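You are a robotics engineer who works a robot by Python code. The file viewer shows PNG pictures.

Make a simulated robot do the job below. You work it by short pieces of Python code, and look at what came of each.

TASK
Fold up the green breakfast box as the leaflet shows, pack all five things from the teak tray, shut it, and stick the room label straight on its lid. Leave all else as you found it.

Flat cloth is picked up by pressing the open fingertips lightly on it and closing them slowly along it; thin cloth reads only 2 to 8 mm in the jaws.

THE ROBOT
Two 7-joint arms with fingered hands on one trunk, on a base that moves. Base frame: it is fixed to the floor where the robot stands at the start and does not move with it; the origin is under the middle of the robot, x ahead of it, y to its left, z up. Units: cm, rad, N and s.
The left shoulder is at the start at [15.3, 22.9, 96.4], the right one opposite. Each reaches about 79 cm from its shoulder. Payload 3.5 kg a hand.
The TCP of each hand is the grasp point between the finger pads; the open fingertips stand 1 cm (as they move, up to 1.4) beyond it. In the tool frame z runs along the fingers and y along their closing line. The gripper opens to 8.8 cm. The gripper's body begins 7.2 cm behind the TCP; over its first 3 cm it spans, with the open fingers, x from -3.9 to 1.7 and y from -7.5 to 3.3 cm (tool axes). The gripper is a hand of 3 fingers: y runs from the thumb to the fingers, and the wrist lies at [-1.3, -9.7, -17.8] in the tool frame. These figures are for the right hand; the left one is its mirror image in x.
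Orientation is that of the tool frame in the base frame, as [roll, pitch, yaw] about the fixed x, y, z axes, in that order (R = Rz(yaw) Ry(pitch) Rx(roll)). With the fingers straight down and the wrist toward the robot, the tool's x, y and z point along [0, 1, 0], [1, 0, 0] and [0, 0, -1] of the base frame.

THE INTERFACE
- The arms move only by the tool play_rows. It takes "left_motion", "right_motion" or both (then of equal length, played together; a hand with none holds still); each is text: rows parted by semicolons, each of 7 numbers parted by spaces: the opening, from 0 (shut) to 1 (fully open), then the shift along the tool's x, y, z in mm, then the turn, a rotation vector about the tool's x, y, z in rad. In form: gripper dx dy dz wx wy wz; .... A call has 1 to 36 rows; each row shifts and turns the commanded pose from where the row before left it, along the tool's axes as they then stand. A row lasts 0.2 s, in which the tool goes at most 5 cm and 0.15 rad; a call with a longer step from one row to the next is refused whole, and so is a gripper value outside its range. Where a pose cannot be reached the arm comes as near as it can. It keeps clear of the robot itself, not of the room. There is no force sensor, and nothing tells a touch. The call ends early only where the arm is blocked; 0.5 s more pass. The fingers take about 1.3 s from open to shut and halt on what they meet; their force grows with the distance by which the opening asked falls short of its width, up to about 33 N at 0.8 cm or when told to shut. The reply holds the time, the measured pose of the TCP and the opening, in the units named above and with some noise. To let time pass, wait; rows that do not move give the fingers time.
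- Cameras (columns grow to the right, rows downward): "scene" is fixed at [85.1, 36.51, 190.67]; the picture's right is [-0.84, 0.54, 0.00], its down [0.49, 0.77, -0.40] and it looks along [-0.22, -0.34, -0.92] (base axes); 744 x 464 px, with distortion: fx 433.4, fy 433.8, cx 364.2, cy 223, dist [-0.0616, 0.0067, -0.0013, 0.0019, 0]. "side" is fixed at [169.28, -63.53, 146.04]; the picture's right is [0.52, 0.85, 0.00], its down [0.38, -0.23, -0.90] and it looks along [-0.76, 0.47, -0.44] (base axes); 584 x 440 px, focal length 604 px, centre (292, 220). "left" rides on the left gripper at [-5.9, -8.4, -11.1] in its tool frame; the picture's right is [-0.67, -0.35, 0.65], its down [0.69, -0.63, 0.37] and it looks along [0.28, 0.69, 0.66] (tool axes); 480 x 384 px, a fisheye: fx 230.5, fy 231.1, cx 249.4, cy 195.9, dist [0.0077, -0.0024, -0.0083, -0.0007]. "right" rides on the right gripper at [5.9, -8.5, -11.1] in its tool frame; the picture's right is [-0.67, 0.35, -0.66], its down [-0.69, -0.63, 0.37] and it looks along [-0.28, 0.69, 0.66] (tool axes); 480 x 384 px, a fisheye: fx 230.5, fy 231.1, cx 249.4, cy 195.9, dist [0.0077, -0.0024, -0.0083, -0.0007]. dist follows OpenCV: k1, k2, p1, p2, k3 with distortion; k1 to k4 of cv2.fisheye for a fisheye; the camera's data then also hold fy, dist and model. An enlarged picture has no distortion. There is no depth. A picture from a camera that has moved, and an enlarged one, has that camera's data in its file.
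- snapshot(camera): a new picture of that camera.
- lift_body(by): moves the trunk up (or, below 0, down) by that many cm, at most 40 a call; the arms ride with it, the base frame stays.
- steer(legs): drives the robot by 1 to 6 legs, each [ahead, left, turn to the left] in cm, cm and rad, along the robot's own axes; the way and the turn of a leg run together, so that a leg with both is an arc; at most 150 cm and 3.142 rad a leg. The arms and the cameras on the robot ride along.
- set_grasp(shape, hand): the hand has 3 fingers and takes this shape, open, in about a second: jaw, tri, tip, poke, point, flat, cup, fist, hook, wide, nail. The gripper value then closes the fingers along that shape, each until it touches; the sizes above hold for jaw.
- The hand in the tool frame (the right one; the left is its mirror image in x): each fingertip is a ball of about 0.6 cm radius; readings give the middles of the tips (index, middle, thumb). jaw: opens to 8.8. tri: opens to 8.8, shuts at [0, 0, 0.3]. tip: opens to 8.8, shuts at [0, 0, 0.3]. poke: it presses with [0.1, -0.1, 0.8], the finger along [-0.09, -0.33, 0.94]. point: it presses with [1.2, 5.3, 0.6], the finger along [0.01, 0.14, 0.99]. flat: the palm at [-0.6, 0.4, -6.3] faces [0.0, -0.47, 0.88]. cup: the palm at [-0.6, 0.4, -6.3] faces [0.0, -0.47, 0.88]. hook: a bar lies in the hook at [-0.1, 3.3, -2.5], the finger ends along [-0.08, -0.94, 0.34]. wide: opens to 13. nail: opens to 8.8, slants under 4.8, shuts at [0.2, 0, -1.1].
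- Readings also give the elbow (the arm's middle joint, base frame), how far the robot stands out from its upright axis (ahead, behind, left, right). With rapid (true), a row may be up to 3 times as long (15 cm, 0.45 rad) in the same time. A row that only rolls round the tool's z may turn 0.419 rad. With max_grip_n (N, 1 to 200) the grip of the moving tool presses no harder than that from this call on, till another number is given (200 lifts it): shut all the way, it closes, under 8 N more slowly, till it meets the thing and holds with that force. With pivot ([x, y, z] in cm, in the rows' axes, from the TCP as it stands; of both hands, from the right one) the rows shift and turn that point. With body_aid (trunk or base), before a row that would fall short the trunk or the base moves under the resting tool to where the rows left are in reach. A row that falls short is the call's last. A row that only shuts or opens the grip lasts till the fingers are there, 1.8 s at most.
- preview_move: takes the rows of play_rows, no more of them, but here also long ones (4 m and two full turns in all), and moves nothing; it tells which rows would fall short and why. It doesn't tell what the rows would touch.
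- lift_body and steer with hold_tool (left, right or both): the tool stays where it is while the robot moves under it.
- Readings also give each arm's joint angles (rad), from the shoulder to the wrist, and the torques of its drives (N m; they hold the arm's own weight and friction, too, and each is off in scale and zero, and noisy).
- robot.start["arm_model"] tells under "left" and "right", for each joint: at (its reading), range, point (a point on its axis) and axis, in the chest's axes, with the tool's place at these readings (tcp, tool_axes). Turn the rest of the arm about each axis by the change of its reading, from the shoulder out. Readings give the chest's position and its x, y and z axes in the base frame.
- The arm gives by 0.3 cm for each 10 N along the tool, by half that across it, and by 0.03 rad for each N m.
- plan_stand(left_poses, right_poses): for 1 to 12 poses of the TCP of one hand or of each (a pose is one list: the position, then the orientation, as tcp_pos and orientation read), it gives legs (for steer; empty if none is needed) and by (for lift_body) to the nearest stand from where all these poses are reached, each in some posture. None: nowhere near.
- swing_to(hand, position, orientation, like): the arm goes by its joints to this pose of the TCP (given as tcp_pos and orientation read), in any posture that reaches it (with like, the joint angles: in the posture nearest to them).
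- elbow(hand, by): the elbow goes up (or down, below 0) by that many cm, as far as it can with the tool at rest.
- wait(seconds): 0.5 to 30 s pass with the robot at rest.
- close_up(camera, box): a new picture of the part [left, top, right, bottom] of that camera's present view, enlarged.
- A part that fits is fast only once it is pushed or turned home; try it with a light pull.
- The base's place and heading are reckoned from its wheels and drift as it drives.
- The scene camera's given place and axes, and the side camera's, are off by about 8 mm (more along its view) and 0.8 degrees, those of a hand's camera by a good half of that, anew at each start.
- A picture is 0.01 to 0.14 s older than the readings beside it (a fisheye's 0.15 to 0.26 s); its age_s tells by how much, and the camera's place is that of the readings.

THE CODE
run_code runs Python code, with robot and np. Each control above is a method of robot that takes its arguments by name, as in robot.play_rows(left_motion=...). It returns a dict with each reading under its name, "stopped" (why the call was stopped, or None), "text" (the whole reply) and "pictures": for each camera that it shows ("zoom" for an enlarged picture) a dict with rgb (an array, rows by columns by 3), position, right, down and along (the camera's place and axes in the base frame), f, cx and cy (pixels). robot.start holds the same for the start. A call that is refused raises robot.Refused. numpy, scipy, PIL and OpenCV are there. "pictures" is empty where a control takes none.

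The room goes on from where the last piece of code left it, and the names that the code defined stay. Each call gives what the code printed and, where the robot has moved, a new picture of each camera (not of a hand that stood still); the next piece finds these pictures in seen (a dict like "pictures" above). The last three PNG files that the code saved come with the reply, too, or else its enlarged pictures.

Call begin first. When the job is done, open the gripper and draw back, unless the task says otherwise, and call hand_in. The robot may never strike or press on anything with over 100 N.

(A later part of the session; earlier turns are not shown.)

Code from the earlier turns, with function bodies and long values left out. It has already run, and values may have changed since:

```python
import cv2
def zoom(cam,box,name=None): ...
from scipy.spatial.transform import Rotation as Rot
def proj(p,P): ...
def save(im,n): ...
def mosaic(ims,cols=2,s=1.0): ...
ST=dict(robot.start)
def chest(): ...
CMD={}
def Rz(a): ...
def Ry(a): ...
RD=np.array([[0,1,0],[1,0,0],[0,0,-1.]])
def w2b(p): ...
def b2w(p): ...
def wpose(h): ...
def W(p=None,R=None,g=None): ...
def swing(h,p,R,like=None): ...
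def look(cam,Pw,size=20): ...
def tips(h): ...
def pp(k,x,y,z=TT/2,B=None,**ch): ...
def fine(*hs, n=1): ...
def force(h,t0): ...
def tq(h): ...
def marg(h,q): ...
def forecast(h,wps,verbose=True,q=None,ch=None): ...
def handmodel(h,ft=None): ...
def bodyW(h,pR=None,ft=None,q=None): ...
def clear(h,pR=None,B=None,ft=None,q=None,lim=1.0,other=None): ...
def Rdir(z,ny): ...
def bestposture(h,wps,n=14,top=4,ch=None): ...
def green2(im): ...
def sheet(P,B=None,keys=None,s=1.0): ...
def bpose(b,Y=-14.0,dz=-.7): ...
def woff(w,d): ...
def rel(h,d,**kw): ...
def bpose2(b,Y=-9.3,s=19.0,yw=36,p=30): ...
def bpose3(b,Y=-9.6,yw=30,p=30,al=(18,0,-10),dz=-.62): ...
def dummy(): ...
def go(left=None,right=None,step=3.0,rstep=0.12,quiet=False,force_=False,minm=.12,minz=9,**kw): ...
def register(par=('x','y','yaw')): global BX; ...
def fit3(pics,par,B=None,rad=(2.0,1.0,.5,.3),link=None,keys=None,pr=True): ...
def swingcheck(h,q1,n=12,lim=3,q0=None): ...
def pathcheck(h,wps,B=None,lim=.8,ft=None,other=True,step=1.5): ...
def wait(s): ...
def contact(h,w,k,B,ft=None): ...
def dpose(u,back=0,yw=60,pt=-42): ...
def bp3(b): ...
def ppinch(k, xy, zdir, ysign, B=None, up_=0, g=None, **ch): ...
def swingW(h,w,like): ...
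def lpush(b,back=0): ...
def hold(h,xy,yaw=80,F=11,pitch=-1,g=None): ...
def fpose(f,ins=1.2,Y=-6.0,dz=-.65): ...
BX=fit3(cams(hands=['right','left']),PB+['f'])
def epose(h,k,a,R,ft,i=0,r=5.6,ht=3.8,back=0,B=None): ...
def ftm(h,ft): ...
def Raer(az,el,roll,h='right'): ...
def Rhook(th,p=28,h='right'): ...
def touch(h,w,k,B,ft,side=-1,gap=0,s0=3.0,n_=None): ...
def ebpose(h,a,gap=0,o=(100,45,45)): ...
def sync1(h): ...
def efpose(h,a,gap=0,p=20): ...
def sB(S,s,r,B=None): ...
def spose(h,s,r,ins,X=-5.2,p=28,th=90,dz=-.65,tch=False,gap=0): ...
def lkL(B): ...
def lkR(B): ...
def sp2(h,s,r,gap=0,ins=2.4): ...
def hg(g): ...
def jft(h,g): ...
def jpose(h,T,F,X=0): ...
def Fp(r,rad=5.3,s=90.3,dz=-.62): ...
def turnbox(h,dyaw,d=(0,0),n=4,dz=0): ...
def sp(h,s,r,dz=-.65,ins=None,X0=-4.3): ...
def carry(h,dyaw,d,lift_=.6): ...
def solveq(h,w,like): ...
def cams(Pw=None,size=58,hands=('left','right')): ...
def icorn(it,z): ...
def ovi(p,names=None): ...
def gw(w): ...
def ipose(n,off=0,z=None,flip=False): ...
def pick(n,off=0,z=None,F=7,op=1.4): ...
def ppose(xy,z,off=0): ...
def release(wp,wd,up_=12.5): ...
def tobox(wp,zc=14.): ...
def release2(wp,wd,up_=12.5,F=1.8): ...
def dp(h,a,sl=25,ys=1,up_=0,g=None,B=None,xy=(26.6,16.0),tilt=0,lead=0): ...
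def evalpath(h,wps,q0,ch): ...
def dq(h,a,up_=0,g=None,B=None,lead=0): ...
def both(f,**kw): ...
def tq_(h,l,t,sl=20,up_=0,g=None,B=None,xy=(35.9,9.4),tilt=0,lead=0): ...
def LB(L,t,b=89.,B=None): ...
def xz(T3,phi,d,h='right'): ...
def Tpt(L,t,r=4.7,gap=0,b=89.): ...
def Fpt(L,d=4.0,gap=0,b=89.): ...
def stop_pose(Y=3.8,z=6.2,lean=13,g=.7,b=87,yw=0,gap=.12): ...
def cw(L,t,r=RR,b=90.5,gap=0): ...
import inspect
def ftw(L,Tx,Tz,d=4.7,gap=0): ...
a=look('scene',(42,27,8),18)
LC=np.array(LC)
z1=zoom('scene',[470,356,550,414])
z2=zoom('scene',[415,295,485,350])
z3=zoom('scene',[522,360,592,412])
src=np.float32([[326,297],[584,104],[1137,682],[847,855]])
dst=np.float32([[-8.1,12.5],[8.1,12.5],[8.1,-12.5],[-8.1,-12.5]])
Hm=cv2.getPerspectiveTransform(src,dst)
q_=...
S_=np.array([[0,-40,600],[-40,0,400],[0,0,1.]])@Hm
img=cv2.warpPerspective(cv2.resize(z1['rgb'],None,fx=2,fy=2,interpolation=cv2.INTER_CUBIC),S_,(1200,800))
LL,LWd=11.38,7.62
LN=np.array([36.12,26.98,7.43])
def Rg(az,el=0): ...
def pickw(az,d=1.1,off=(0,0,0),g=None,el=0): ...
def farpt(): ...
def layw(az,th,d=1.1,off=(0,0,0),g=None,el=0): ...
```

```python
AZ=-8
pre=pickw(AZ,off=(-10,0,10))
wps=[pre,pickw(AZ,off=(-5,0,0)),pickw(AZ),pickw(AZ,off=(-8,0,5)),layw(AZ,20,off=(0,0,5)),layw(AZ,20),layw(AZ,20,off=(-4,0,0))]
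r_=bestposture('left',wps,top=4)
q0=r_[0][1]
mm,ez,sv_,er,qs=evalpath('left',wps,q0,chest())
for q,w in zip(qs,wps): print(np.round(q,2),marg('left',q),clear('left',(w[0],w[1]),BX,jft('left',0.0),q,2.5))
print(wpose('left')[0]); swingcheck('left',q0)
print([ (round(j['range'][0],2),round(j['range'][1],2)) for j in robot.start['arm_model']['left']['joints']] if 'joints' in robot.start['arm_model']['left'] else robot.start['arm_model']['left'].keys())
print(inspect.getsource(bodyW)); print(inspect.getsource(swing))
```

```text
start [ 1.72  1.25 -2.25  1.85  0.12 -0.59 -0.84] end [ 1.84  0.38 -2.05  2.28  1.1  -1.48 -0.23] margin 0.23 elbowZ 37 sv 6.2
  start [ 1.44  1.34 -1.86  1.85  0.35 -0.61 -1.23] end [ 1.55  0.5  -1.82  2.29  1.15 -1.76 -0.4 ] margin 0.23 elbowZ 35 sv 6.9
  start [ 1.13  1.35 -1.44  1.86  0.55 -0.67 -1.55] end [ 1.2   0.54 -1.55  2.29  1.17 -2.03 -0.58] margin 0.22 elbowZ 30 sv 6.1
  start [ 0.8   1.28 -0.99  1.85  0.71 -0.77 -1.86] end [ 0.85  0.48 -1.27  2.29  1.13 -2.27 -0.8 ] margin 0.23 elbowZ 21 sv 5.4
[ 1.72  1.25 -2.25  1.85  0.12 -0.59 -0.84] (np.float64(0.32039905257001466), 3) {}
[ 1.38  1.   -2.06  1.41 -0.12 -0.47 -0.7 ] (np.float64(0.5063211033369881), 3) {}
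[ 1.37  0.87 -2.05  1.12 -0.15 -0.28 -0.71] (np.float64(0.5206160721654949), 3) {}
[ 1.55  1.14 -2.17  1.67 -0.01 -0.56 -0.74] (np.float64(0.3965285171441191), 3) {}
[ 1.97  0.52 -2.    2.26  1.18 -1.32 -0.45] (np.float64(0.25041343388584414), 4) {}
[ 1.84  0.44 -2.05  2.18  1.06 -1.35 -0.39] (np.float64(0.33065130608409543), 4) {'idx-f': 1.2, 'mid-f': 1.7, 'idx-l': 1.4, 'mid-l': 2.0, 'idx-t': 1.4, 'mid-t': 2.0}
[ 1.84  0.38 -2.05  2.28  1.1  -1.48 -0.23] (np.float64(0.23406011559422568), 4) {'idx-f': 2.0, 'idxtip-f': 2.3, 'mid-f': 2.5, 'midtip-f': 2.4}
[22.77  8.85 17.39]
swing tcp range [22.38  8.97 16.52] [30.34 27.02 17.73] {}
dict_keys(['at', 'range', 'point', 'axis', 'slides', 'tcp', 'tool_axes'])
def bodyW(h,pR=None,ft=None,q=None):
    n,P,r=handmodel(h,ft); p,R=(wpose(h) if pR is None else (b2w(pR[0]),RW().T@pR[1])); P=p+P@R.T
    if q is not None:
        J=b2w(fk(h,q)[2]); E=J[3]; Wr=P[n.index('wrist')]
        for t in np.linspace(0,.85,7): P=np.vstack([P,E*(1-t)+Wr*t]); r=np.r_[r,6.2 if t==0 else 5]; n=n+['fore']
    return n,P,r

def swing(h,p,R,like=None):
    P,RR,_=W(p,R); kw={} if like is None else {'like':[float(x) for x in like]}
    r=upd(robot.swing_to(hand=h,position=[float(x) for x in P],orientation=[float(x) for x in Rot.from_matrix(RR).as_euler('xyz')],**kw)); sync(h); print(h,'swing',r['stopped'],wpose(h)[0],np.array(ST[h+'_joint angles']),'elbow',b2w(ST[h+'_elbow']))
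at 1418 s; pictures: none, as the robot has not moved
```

```python
q0=r_[1][1]; swingcheck('left',q0)
go(left=(None,None,.3),quiet=True)
swingW('left',pre,list(q0))
print(np.round(ST['left_fingertips'],2),ST['left_gripper_width'],ST['left_shape'])
cs=cams((33,27,12),40,hands=('left',))
save(mosaic([c['rgb'] for c in cs],3,1.0),'a.png')
```

```text
swing tcp range [22.38  8.62 17.19] [31.19 27.02 19.39] {}
left swing None [27.03 26.94 17.37] [ 1.43  1.35 -1.83  1.87  0.36 -0.62 -1.25] elbow [-9.2  42.66 44.26]
[[-0.5   1.9   0.42]
 [ 0.93  1.9   0.35]
 [ 0.   -1.99  0.29]] 2.58 jaw
at 1423 s; pictures: scene, left, side
```

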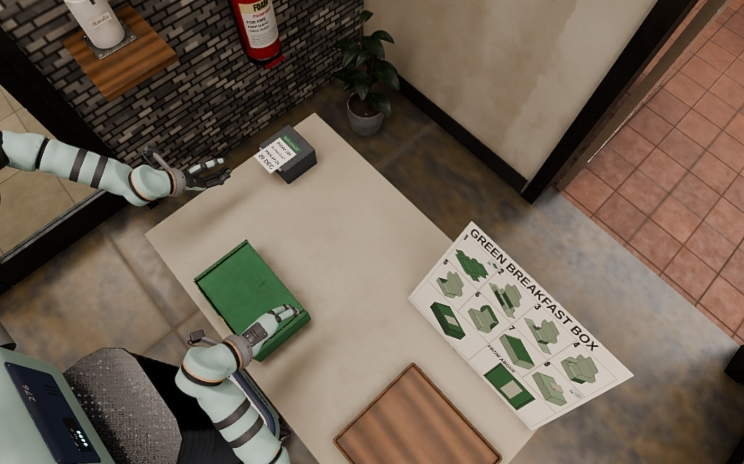

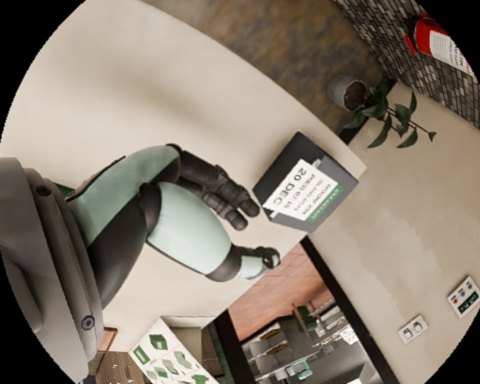

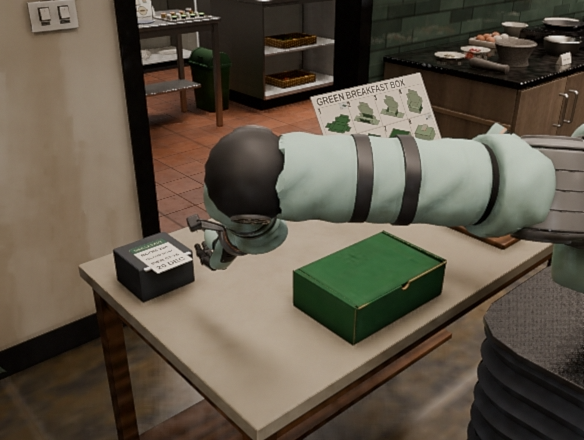

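```python
go(left=[pickw(AZ,off=(-7,0,3)),pickw(AZ,off=(-4,0,0))],step=2,quiet=True); fine('left')
print(np.round(tips('left'),2))
def ovl(c,P3,col=(255,0,0),sc=1.):
    im=cv2.resize(c['rgb'],None,fx=sc,fy=sc,interpolation=cv2.INTER_CUBIC).copy()
    for P in P3:
        u=proj(c,w2b(P))[0]; cv2.circle(im,(int(round((u[0]+.5)*sc-.5)),int(round((u[1]+.5)*sc-.5))),3,col,1)
    return im
LP=np.array([[36.12,30.79,7.43],[36.12,23.17,7.43],[47.48,23.17,7.43],[47.48,30.79,7.43]])
cl_=look('left',(37,27,7.4),16); cs_=look('scene',(37,27,7.4),16); cd_=look('side',(37,27,7.4),16)
pts=list(LP)+list(tips('left'))
save(ovl(cl_,pts,sc=2),'a.png'); save(mosaic([ovl(cs_,pts,sc=1.3),ovl(cd_,pts,sc=1.3)],2,1.),'b.png')
```

```text
[[33.43 27.44  5.5 ]
 [33.16 26.03  5.51]
 [33.24 26.97  9.39]]
at 1425 s; pictures: scene, left, side, a.png, b.png
```

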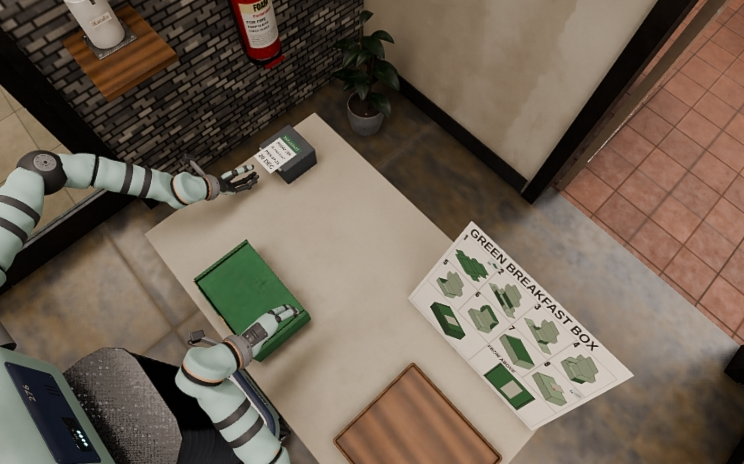

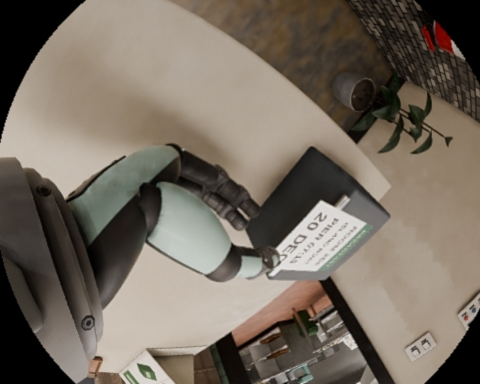

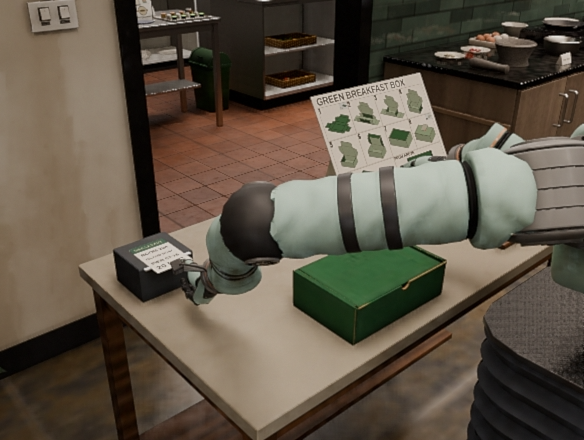

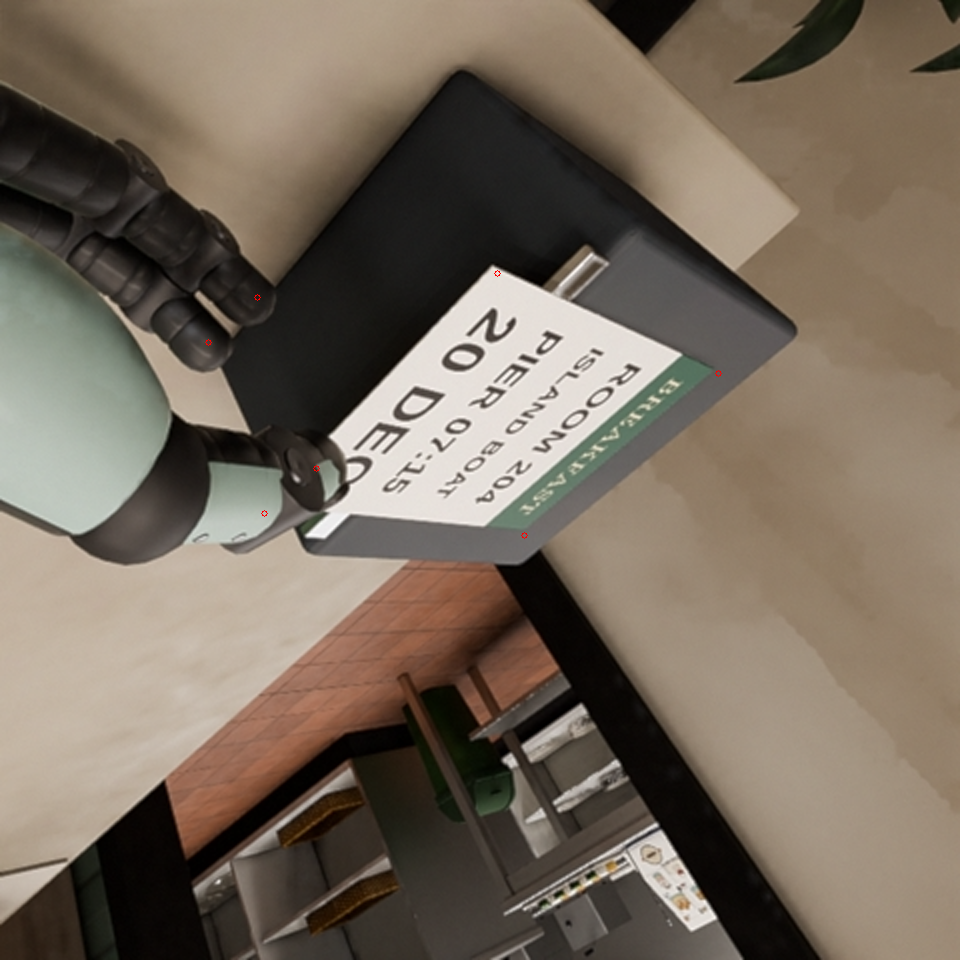

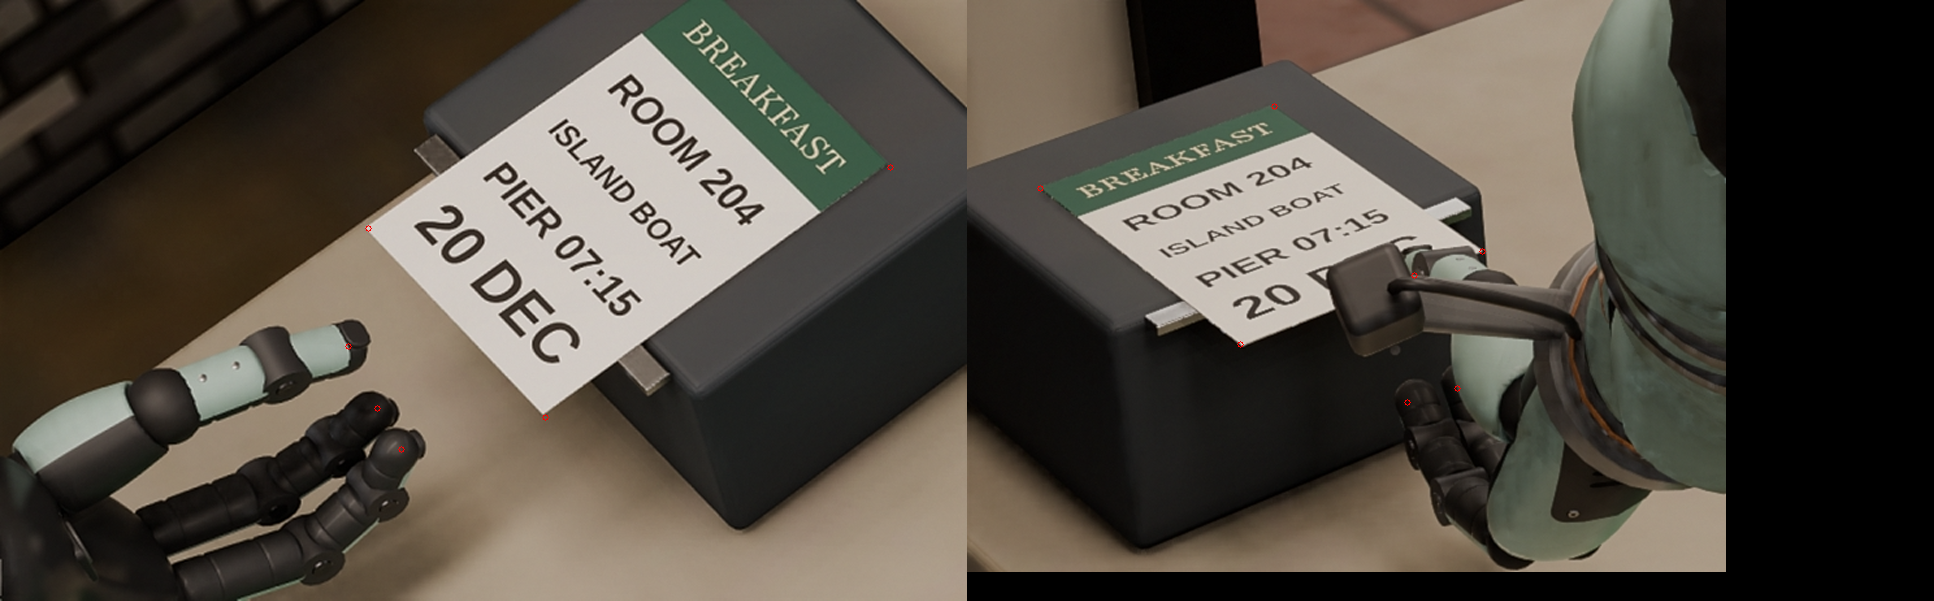

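```python
LN=np.array([36.12,27.0,7.38])
go(left=[pickw(AZ,off=(-1.5,0,0),g=.2)],step=1,quiet=True); fine('left')
go(left=[pickw(AZ,d=1.1,g=.2)],step=.5,quiet=True); fine('left')
print(np.round(tips('left'),2),wpose('left'))
cl_=look('left',(37,27,7.4),14); cs_=look('scene',(38,27,7.4),14); cd_=look('side',(38,27,7.4),14)
pts=list(LP)+list(tips('left'))
save(ovl(cl_,pts,sc=2),'a.png'); save(mosaic([ovl(cs_,pts,sc=1.3),ovl(cd_,pts,sc=1.3)],2,1.),'b.png')
```

```text
[[37.4  27.53  5.94]
 [37.18 26.17  6.05]
 [37.24 27.17  8.92]] (array([36.98, 27.13,  7.43]), array([[-0.14,  0.01,  0.99],
       [-0.99, -0.  , -0.14],
       [-0.  , -1.  ,  0.01]]))
at 1429 s; pictures: scene, left, side, a.png, b.png
```

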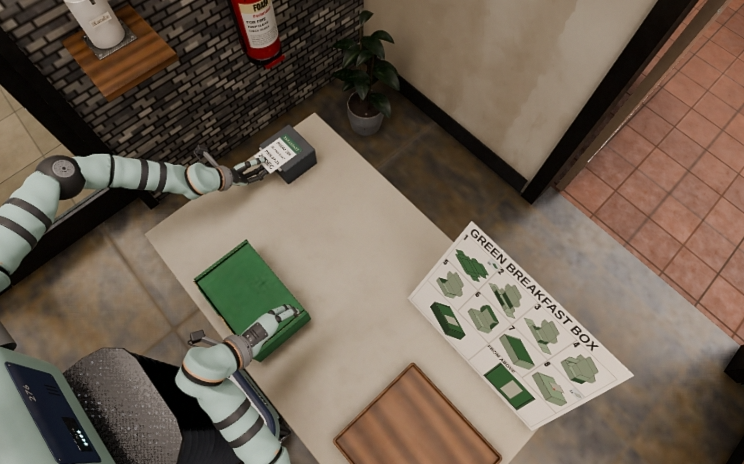

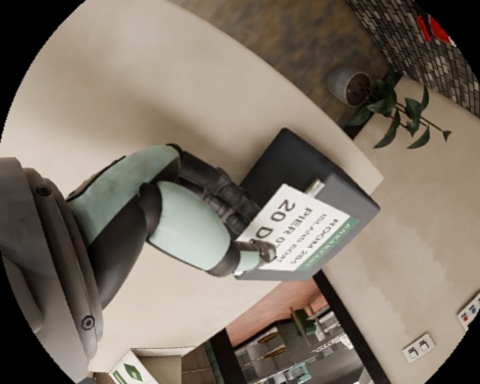

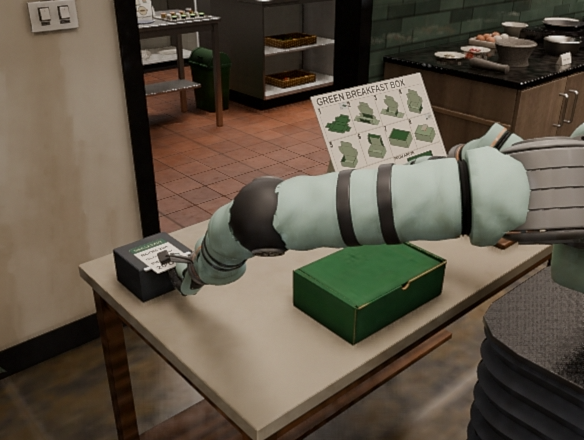

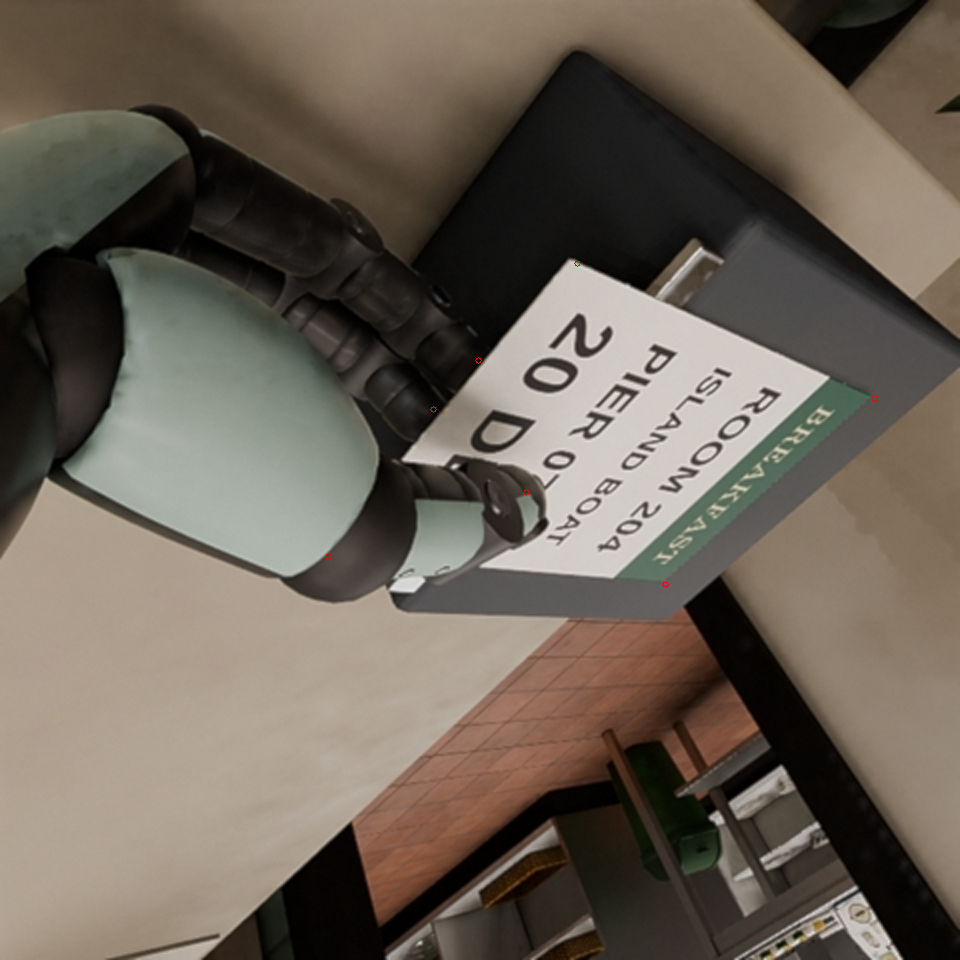

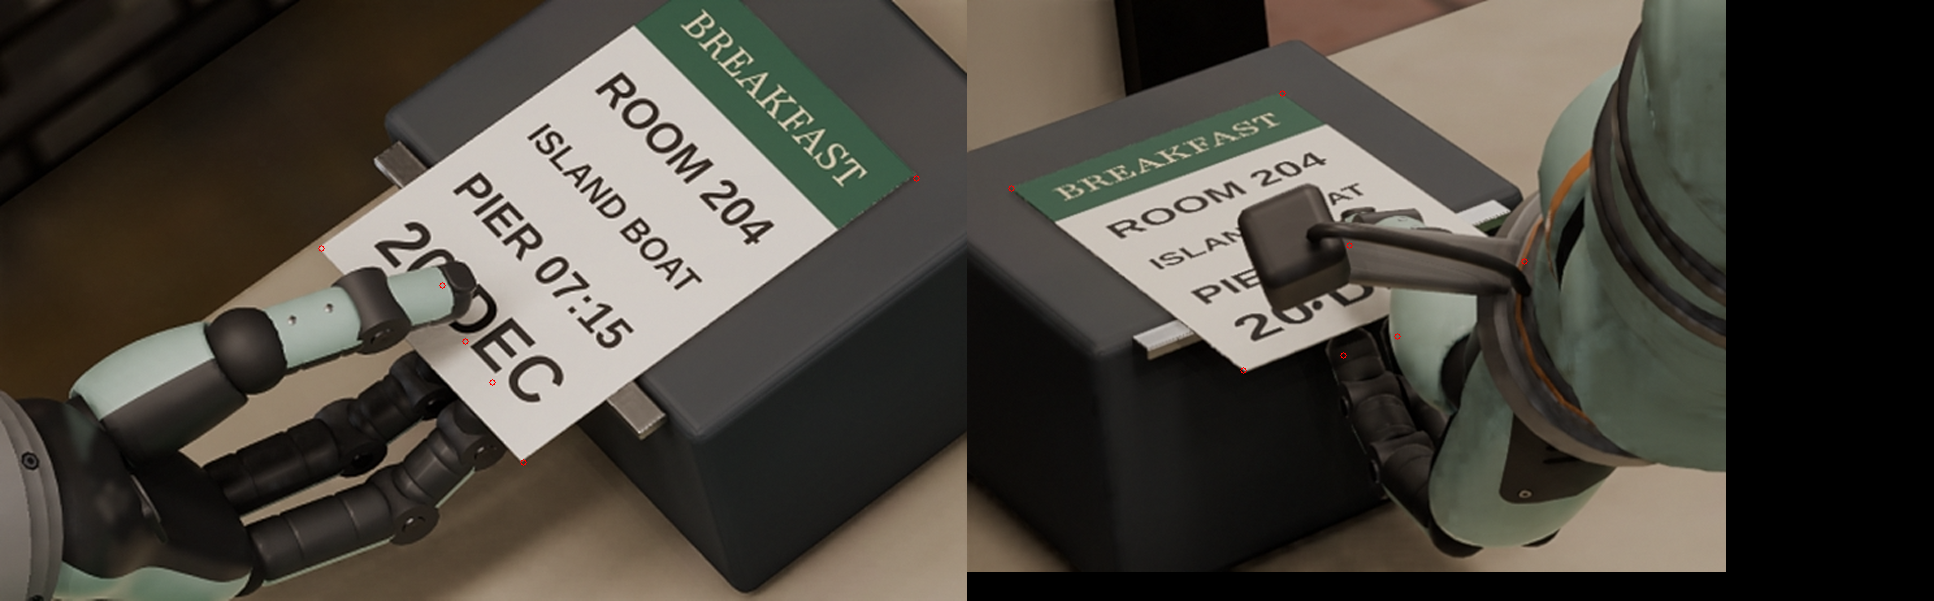

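```python
t0L=tq('left')
go(left=(None,None,0.0),quiet=True,max_grip_n=7); wait(1.5)
print(np.round(tips('left'),2),ST['left_gripper_width'],np.round(ST['left_fingertips'],2),np.round(force('left',t0L),1))
cl_=look('left',(37,27,7.4),14); cs_=look('scene',(40,27,7.4),16); cd_=look('side',(40,27,7.4),16)
pts=list(LP)+list(tips('left'))
save(ovl(cl_,pts,sc=2),'a.png'); save(mosaic([ovl(cs_,pts,sc=1.3),ovl(cd_,pts,sc=1.3)],2,1.),'b.png')
```

```text
[[37.49 27.56  7.05]
 [37.26 26.24  6.99]
 [37.32 27.15  7.94]] 0.01 [[-0.44  0.41  0.31]
 [ 0.9   0.47  0.26]
 [-0.01 -0.48  0.2 ]] [ 0.2  0.2 -0.6]
at 1432 s; pictures: scene, left, side, a.png, b.png
```

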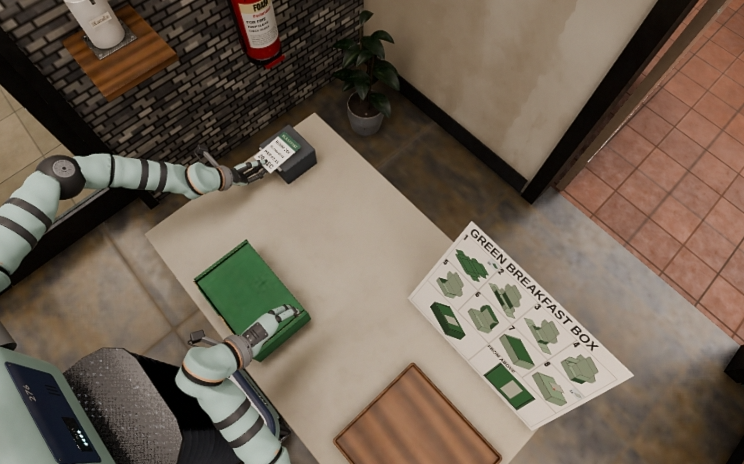

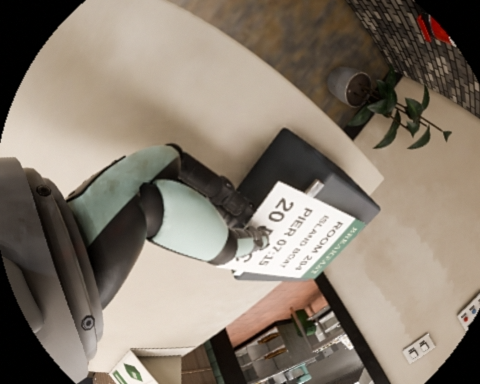

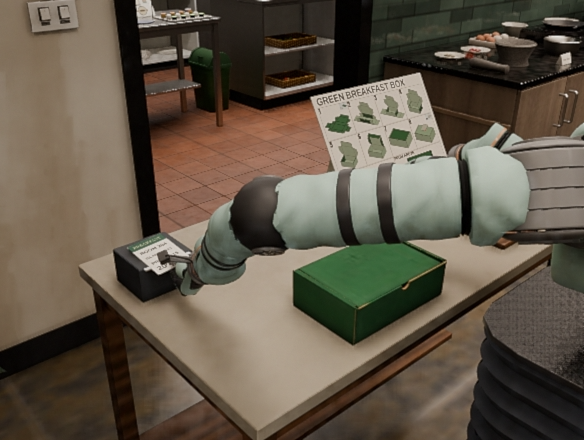

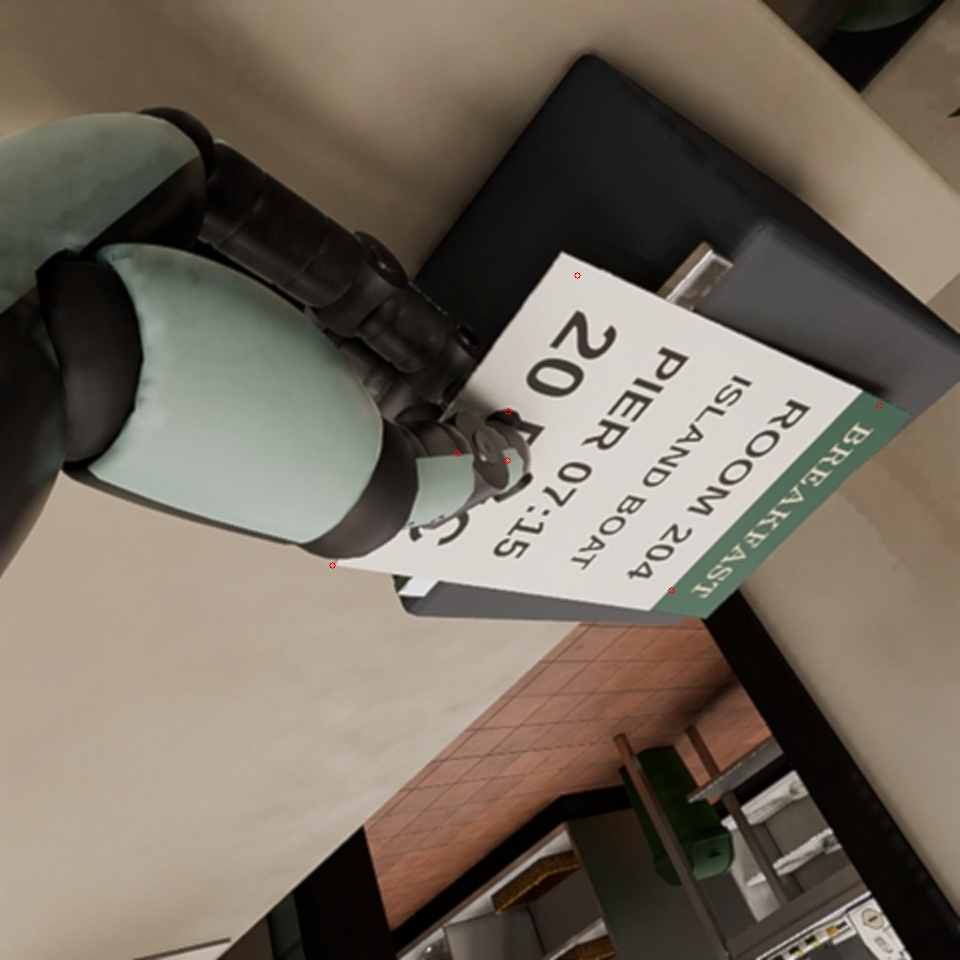

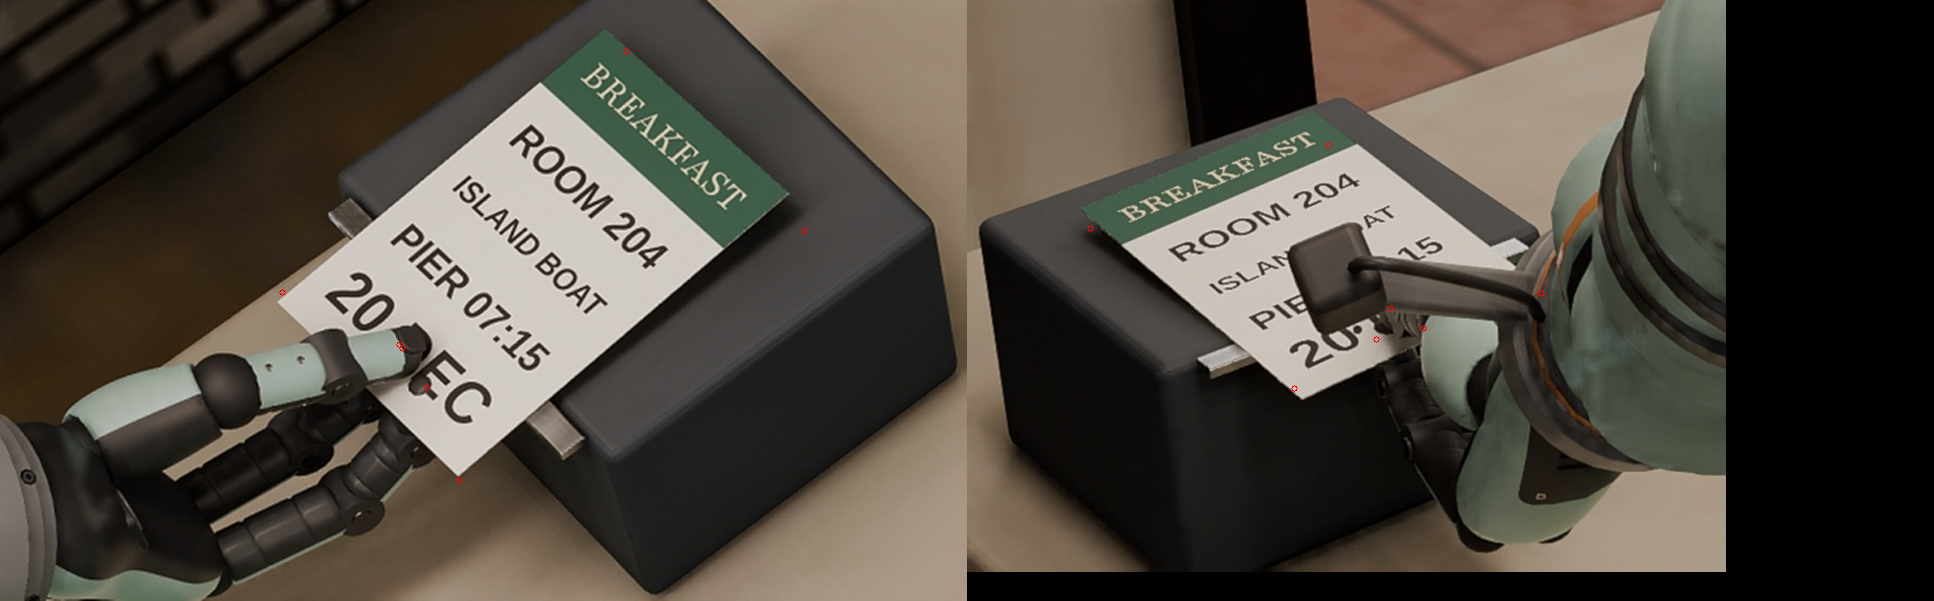

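```python
c0=(CMD['left'][0].copy(),CMD['left'][1].copy(),None)
go(left=[woff(c0,[-.3,0,1.5]),woff(c0,[-3,0,4])],step=.6,quiet=True)
# template from the first enlarged picture
TS=30.; TW,THh=int(round(LWd*TS)),int(round(LL*TS))
def lab_grid(mx=0):
    v,u=np.mgrid[-mx:THh+mx,-mx:TW+mx]; return np.stack([LL/2-(v+.5)/THh*LL, LWd/2-(u+.5)/TW*LWd,0*u],-1)
def lab_rect(c,p,R,mx=0):
    G=lab_grid(mx); P=p+G.reshape(-1,3)@R.T; uv=proj(c,w2b(P)).reshape(G.shape[0],G.shape[1],2).astype(np.float32)
    return cv2.remap(c['rgb'],uv[...,0],uv[...,1],cv2.INTER_CUBIC)
TPL=lab_rect(a,LC.mean(0),np.eye(3),0)
def gray(im): return cv2.GaussianBlur(cv2.cvtColor(im,cv2.COLOR_RGB2GRAY).astype(np.float32),(0,0),1.2)
from scipy.optimize import least_squares
def lab_fit(pics,p,R,it=2,show=False):
    mx=60; Lp=np.array([[x,y,0] for x in(-3.5,0,4.5) for y in(-3,0,3)]); 
    for _ in range(it):
        obs=[]; ims=[]
        for c in pics:
            im=lab_rect(c,p,R,mx); ims.append(im); g=gray(im); t=gray(TPL)[6:THh-75,6:TW-6]
            r=cv2.matchTemplate(g,t,cv2.TM_CCOEFF_NORMED); _,s,_,loc=cv2.minMaxLoc(r)
            Hh=np.float32([[1,0,loc[0]],[0,1,loc[1]],[0,0,1]])
            try:
                cc,Hh=cv2.findTransformECC(cv2.GaussianBlur(t,(0,0),4),cv2.GaussianBlur(g,(0,0),4),Hh,cv2.MOTION_HOMOGRAPHY,(3,60,1e-5),None,1)
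                cc,Hh=cv2.findTransformECC(t,g,Hh,cv2.MOTION_HOMOGRAPHY,(3,60,1e-6),None,1)
            except cv2.error: cc=0
            if cc<.8: 
                if _==it-1 or True: print(' skip',c.get('cam'),round(cc,2))
                continue
            tu=np.c_[(LWd/2-Lp[:,1])/LWd*TW-.5-6,(LL/2-Lp[:,0])/LL*THh-.5-6]; iu=cv2.perspectiveTransform(np.float32([tu]),Hh)[0]-mx
            Q=np.c_[LL/2-(iu[:,1]+.5)/THh*LL,LWd/2-(iu[:,0]+.5)/TW*LWd,0*iu[:,0]]
            obs.append((c,proj(c,w2b(p+Q@R.T)),cc))
        def res(x):
            P=w2b(p+x[:3]+Lp@(Rot.from_rotvec(x[3:]).as_matrix()@R).T)
            return np.concatenate([((proj(c,P)-uv)*np.linalg.norm(P.mean(0)-c['position'])/c['f']).ravel() for c,uv,_ in obs])
        s=least_squares(res,np.zeros(6)); p=p+s.x[:3]; R=Rot.from_rotvec(s.x[3:]).as_matrix()@R
    print('label',np.round(p,2),'roll/pitch/yaw',np.round(Rot.from_matrix(R).as_euler('xyz',degrees=True),2),'rms %.3f'%np.sqrt(np.mean(s.fun**2)),[(o[0].get('cam'),round(o[2],2)) for o in obs])
    if show: save(mosaic([TPL]+ims,4,1.),'b.png')
    return p,R
ph,Rh=wpose('left'); Rl=Rz(2.5)@Ry(-5); pl=ph+Rh@[0,0,.25]+Rl@[LL/2-1.15,0,0]
cs=[look('scene',pl,18),look('side',pl,18),look('left',pl,18)]
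pl,Rl=lab_fit(cs,pl,Rl,show=True)
LIH=(Rh.T@(pl-ph),Rh.T@Rl); print(LIH)
save(mosaic([c['rgb'] for c in cs],2,1.0),'a.png')
```

```text
skip side 0.61
 skip side 0.6
label [38.63 26.86 11.84] roll/pitch/yaw [-3.59 -5.05 -0.3 ] rms 0.049 [('scene', 1.0), ('left', 0.98)]
(array([-0.52, -0.35,  4.52]), array([[-0.13, -0.99, -0.05],
       [-0.08,  0.06, -0.99],
       [ 0.99, -0.13, -0.09]]))
at 1434 s; pictures: scene, left, side, b.png, a.png
```

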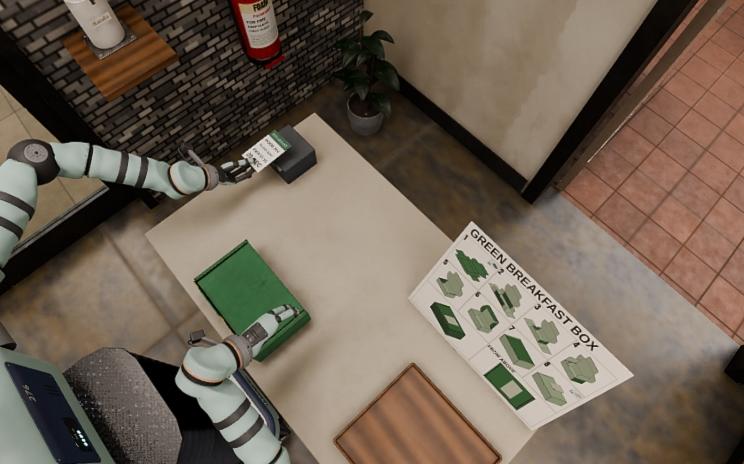

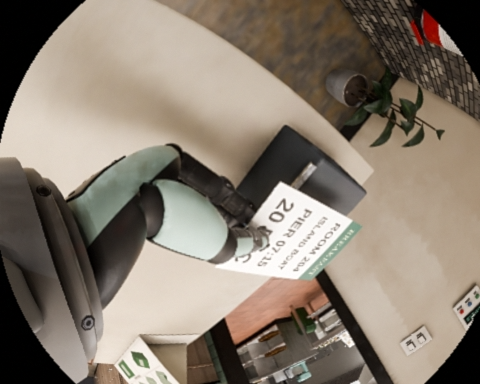

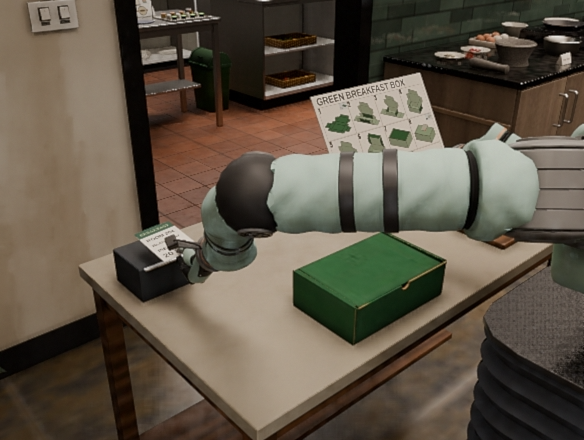

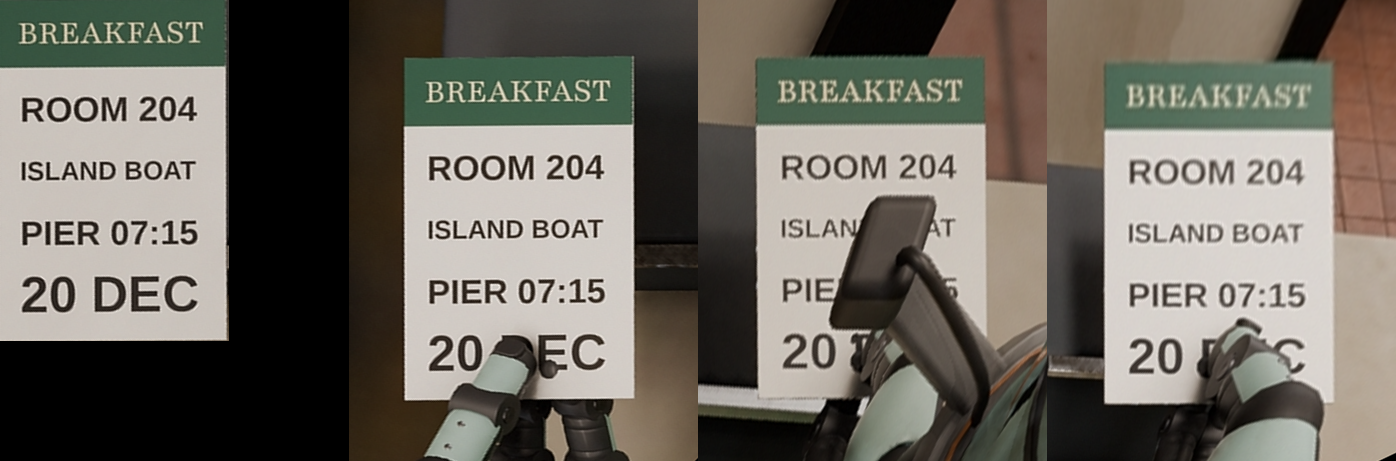

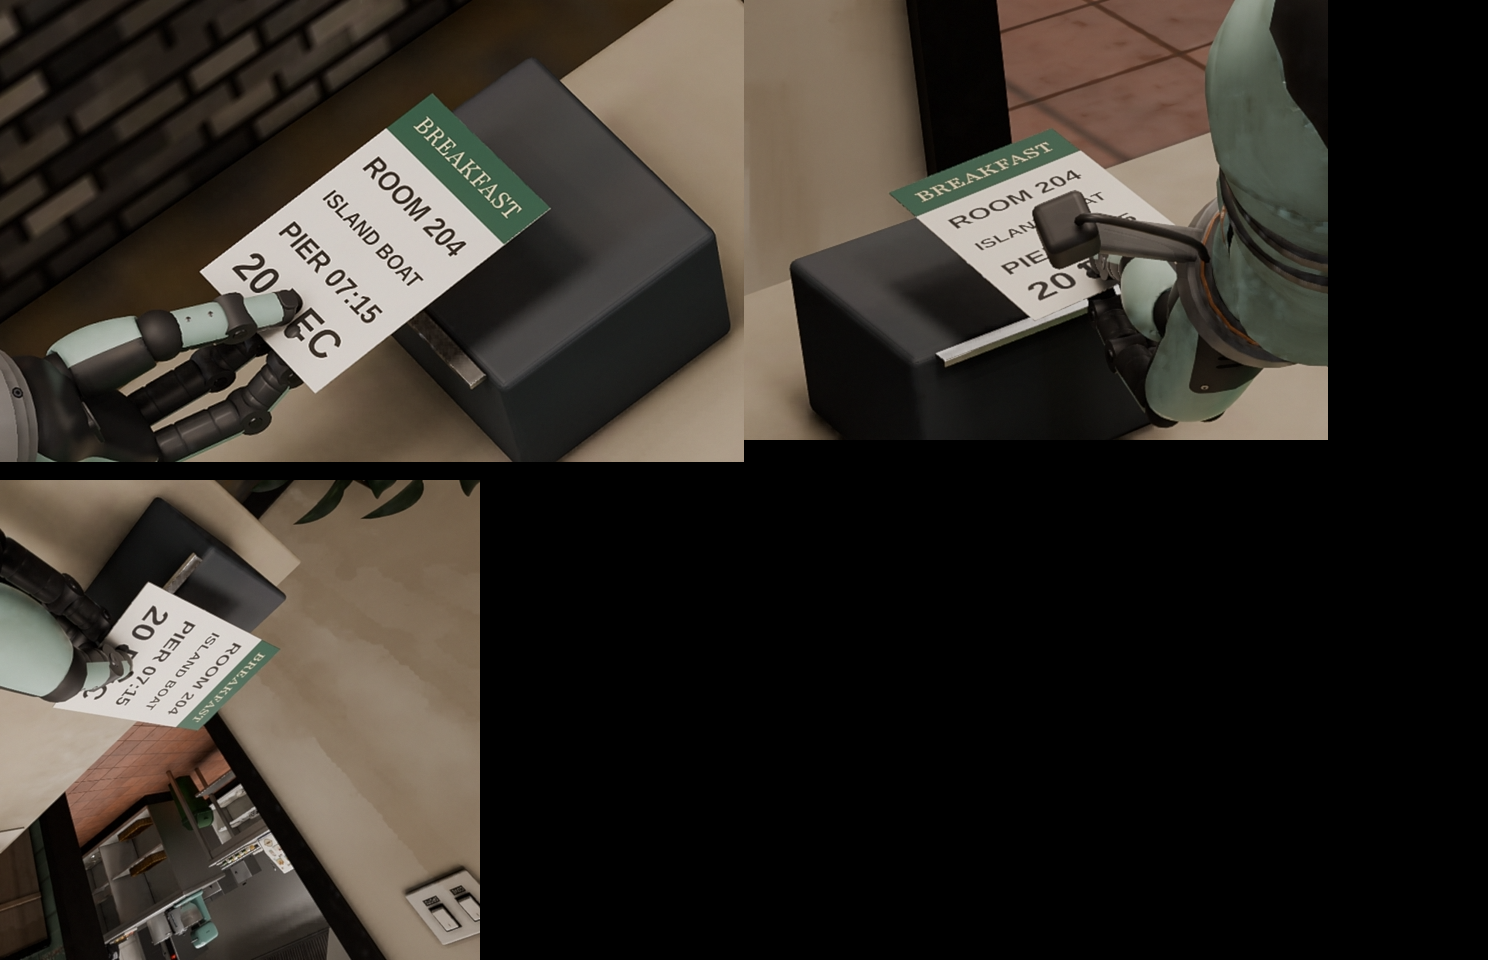

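```python
BX.update(x=11.79,y=-0.56,yaw=-0.62,l=90.9)
def lidz(xb): # lid top height at box-frame x
    A_=pp('l',16,0,0); B_=pp('l',31,0,0); xa=(A_[0]-BX['x']); xb_=(B_[0]-BX['x']); return A_[2]+(xb-xa)/(xb_-xa)*(B_[2]-A_[2])
print(lidz(5.7),lidz(0),lidz(-5.7))
def farpt(): return np.array([BX['x'],BX['y'],lidz(5.7)])+Rz(BX['yaw'])@[LL/2,-1.97,0]
def labw(th,off=(0,0,0),g=None):
    Rl=Rz(BX['yaw'])@Ry(th); pl=farpt()+Rl@[-LL/2,0,0]+np.array(off); Rh=Rl@LIH[1].T
    return W(pl-Rh@LIH[0],Rh,g)
ftL=np.array(ST['left_fingertips'])
for th in (10,12,14,16,18):
    w=labw(th); print(th,np.round(b2w(w[0]),2),clear('left',(w[0],w[1]),BX,ftL,None,1.5))
n_,P_,r_m=handmodel('left',ftL); 
for a_,b_,c_ in zip(n_,P_,r_m): print(a_,np.round(b_,1),c_,end=' | ')
c0=(CMD['left'][0].copy(),CMD['left'][1].copy(),None)
wl=[woff(c0,[-8,-3,4]),labw(8,(2,8,8)),labw(15,(0,0,3))]
print(); forecast('left',wl+[labw(15)])
def pinw(xb=5.1,dz=0,g=.5,yaw=85,yb=-1.97):
    R_=Rz(BX['yaw']+yaw)@RD; P=np.array([BX['x'],BX['y'],lidz(xb)+.6+dz])+Rz(BX['yaw'])@[xb,yb,0]
    return W(P-R_@[.25,0,.25],R_,g)
print(wpose('right')[0]); 
for yw in (85,60,30): forecast('right',[pinw(dz=8,yaw=yw,yb=-12),pinw(dz=4,yaw=yw),pinw(yaw=yw)])
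```

```text
7.924481713838163 7.805076743762643 7.6856717736871225
10 [ 7.37 -2.4   9.74] {'idx-f': -0.1, 'mid-f': 0.3, 'idx-l': -0.4, 'idxtip-l': 1.0, 'mid-l': 0.5, 'midtip-l': 1.0, 'idx-t': -0.3, 'mid-t': 0.5}
12 [ 7.44 -2.4  10.09] {'idx-f': 0.2, 'mid-f': 0.7, 'idx-l': 0.0, 'idxtip-l': 1.3, 'mid-l': 0.9, 'midtip-l': 1.3, 'idx-t': 0.1, 'mid-t': 0.9}
14 [ 7.52 -2.4  10.44] {'idx-f': 0.6, 'mid-f': 1.2, 'idx-l': 0.5, 'mid-l': 1.4, 'idx-t': 0.5, 'mid-t': 1.4}
16 [ 7.61 -2.4  10.79] {'idx-f': 1.0, 'idx-l': 0.9, 'idx-t': 1.0}
18 [ 7.72 -2.4  11.13] {'idx-f': 1.4, 'idx-l': 1.4, 'idx-t': 1.4}
idx [-0.9  2.7 -6.2] 0.8 | idx [-0.8  2.6 -5. ] 0.8 | idx [-0.8  2.5 -3.8] 0.8 | idx [-0.7  2.5 -2.5] 0.8 | idx [-0.7  2.5 -2.5] 0.68 | idx [-0.6  1.5 -1. ] 0.68 | idxtip [-0.4  0.4  0.3] 0.6 | mid [ 1.   2.9 -6.5] 0.8 | mid [ 1.   2.5 -5.3] 0.8 | mid [ 1.   2.1 -4.1] 0.8 | mid [ 1.   1.6 -3. ] 0.8 | mid [ 1.   1.6 -3. ] 0.68 | mid [ 1.   1.1 -1.2] 0.68 | midtip [1.  0.3 0.3] 0.6 | thb [-0.4 -2.3 -7.6] 1.35 | thb [-0.3 -2.2 -5.8] 1.35 | thb [-0.2 -2.  -3.9] 1.35 | thb [-0.2 -2.  -3.9] 0.75 | thb [-0.1 -1.5 -2.5] 0.75 | thb [-0.1 -1.  -1.2] 0.75 | thbtip [-0.  -0.5  0.2] 0.6 | palm [-0.6  1.9 -7.2] 1.4 | palm [-0.4  0.1 -8.5] 1.4 | palm [-0.2 -1.7 -9.7] 1.4 | palm [ -0.   -3.5 -11. ] 1.4 | palm [ 1.3  1.9 -7.2] 1.4 | palm [ 1.5  0.1 -8.5] 1.4 | palm [ 1.8 -1.7 -9.7] 1.4 | palm [  2.   -3.5 -11. ] 1.4 | flange [  1.2  -6.3 -13. ] 3.9 | wrist [  1.3  -9.7 -17.8] 5.3 | cam [ -6.2  -9.2 -11.9] 2.2 | cam [ -3.5  -8.  -12.8] 1.2 | 
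left {'margin': 0.09, 'joint': 4.0, 'row': 12.0, 'n': 18.0, 'elbowZ': 37.3, 'err': 0.17, 'sv': 8.1} end q [ 1.49  0.53 -1.77  2.16  1.15 -1.71 -0.61] elbow [ 3.03 22.92 37.31]
[ 13.08 -13.26  17.64]
right {'margin': 0.27, 'joint': 4.0, 'row': 0.0, 'n': 19.0, 'elbowZ': 22.7, 'err': 0.0, 'sv': 8.6} end q [ 1.18  0.5  -1.14  1.35  1.82 -1.08 -0.27] elbow [  0.46 -35.35  29.71]
right {'margin': 0.27, 'joint': 4.0, 'row': 0.0, 'n': 16.0, 'elbowZ': 22.6, 'err': 0.0, 'sv': 8.9} end q [ 1.08  0.51 -1.08  1.55  1.33 -1.11  0.43] elbow [ -0.98 -36.65  27.31]
right {'margin': 0.29, 'joint': 4.0, 'row': 0.0, 'n': 12.0, 'elbowZ': 22.4, 'err': 0.0, 'sv': 8.9} end q [ 0.98  0.42 -1.    1.66  0.97 -1.46  1.19] elbow [ -2.48 -34.8   23.96]
at 1434 s; pictures: none, as the robot has not moved
```

```python
wr=[pinw(dz=9,yaw=40,yb=-17,xb=7),pinw(dz=8,yaw=85,yb=-17,xb=7)]
forecast('right',wr); go(right=wr,quiet=True)
wl=[woff(c0,[-6,-4,3]),labw(6,(12,12,6)),labw(12,(4,2,4)),labw(14,(0,0,3))]
f=forecast('left',wl)
oth=bodyW('right',None,None,np.array(ST['right_joint angles']))
mm,ez,sv_,er,qs=evalpath('left',[c0]+wl,ST['left_joint angles'],chest())
for w,q in zip(wl,qs[1:]): print(clear('left',(w[0],w[1]),BX,ftL,q,4,oth))
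go(left=wl,step=1.5,rstep=.06,quiet=True); fine('left')
ph,Rh=wpose('left'); pl=ph+Rh@LIH[0]; Rl=Rh@LIH[1]; print('pred',np.round(pl,2),np.round(Rot.from_matrix(Rl).as_euler('xyz',degrees=True),2))
cs=[look('scene',pl,30),look('side',pl,26),look('left',pl,26),look('right',pl,26)]
pl,Rl=lab_fit(cs,pl,Rl,show=True)
save(mosaic([c['rgb'] for c in cs],2,1.0),'a.png')
```

```text
right {'margin': 0.28, 'joint': 4.0, 'row': 0.0, 'n': 14.0, 'elbowZ': 23.0, 'err': 0.0, 'sv': 8.9} end q [ 1.04  0.81 -0.78  1.51  2.07 -1.48 -0.32] elbow [ -3.26 -45.03  30.96]
left {'margin': 0.3, 'joint': 4.0, 'row': 15.0, 'n': 16.0, 'elbowZ': 39.9, 'err': 0.17, 'sv': 8.2} end q [ 1.62  0.54 -1.79  2.21  1.22 -1.68 -0.56] elbow [ 3.41 22.13 41.08]
{}
{}
{'idx-l': 4.0}
{'idx-f': 3.3, 'idx-l': 3.5, 'idx-t': 3.5}
pred [11.92 -2.5  12.35] [ 0.05 13.71 -0.48]
 skip side 0.79
 skip side 0.79
label [12.23 -2.66 12.48] roll/pitch/yaw [ 0.82 12.18 -1.83] rms 0.118 [('scene', 1.0), ('left', 0.9), ('right', 0.87)]
at 1445 s; pictures: scene, right, left, side, b.png, a.png
```

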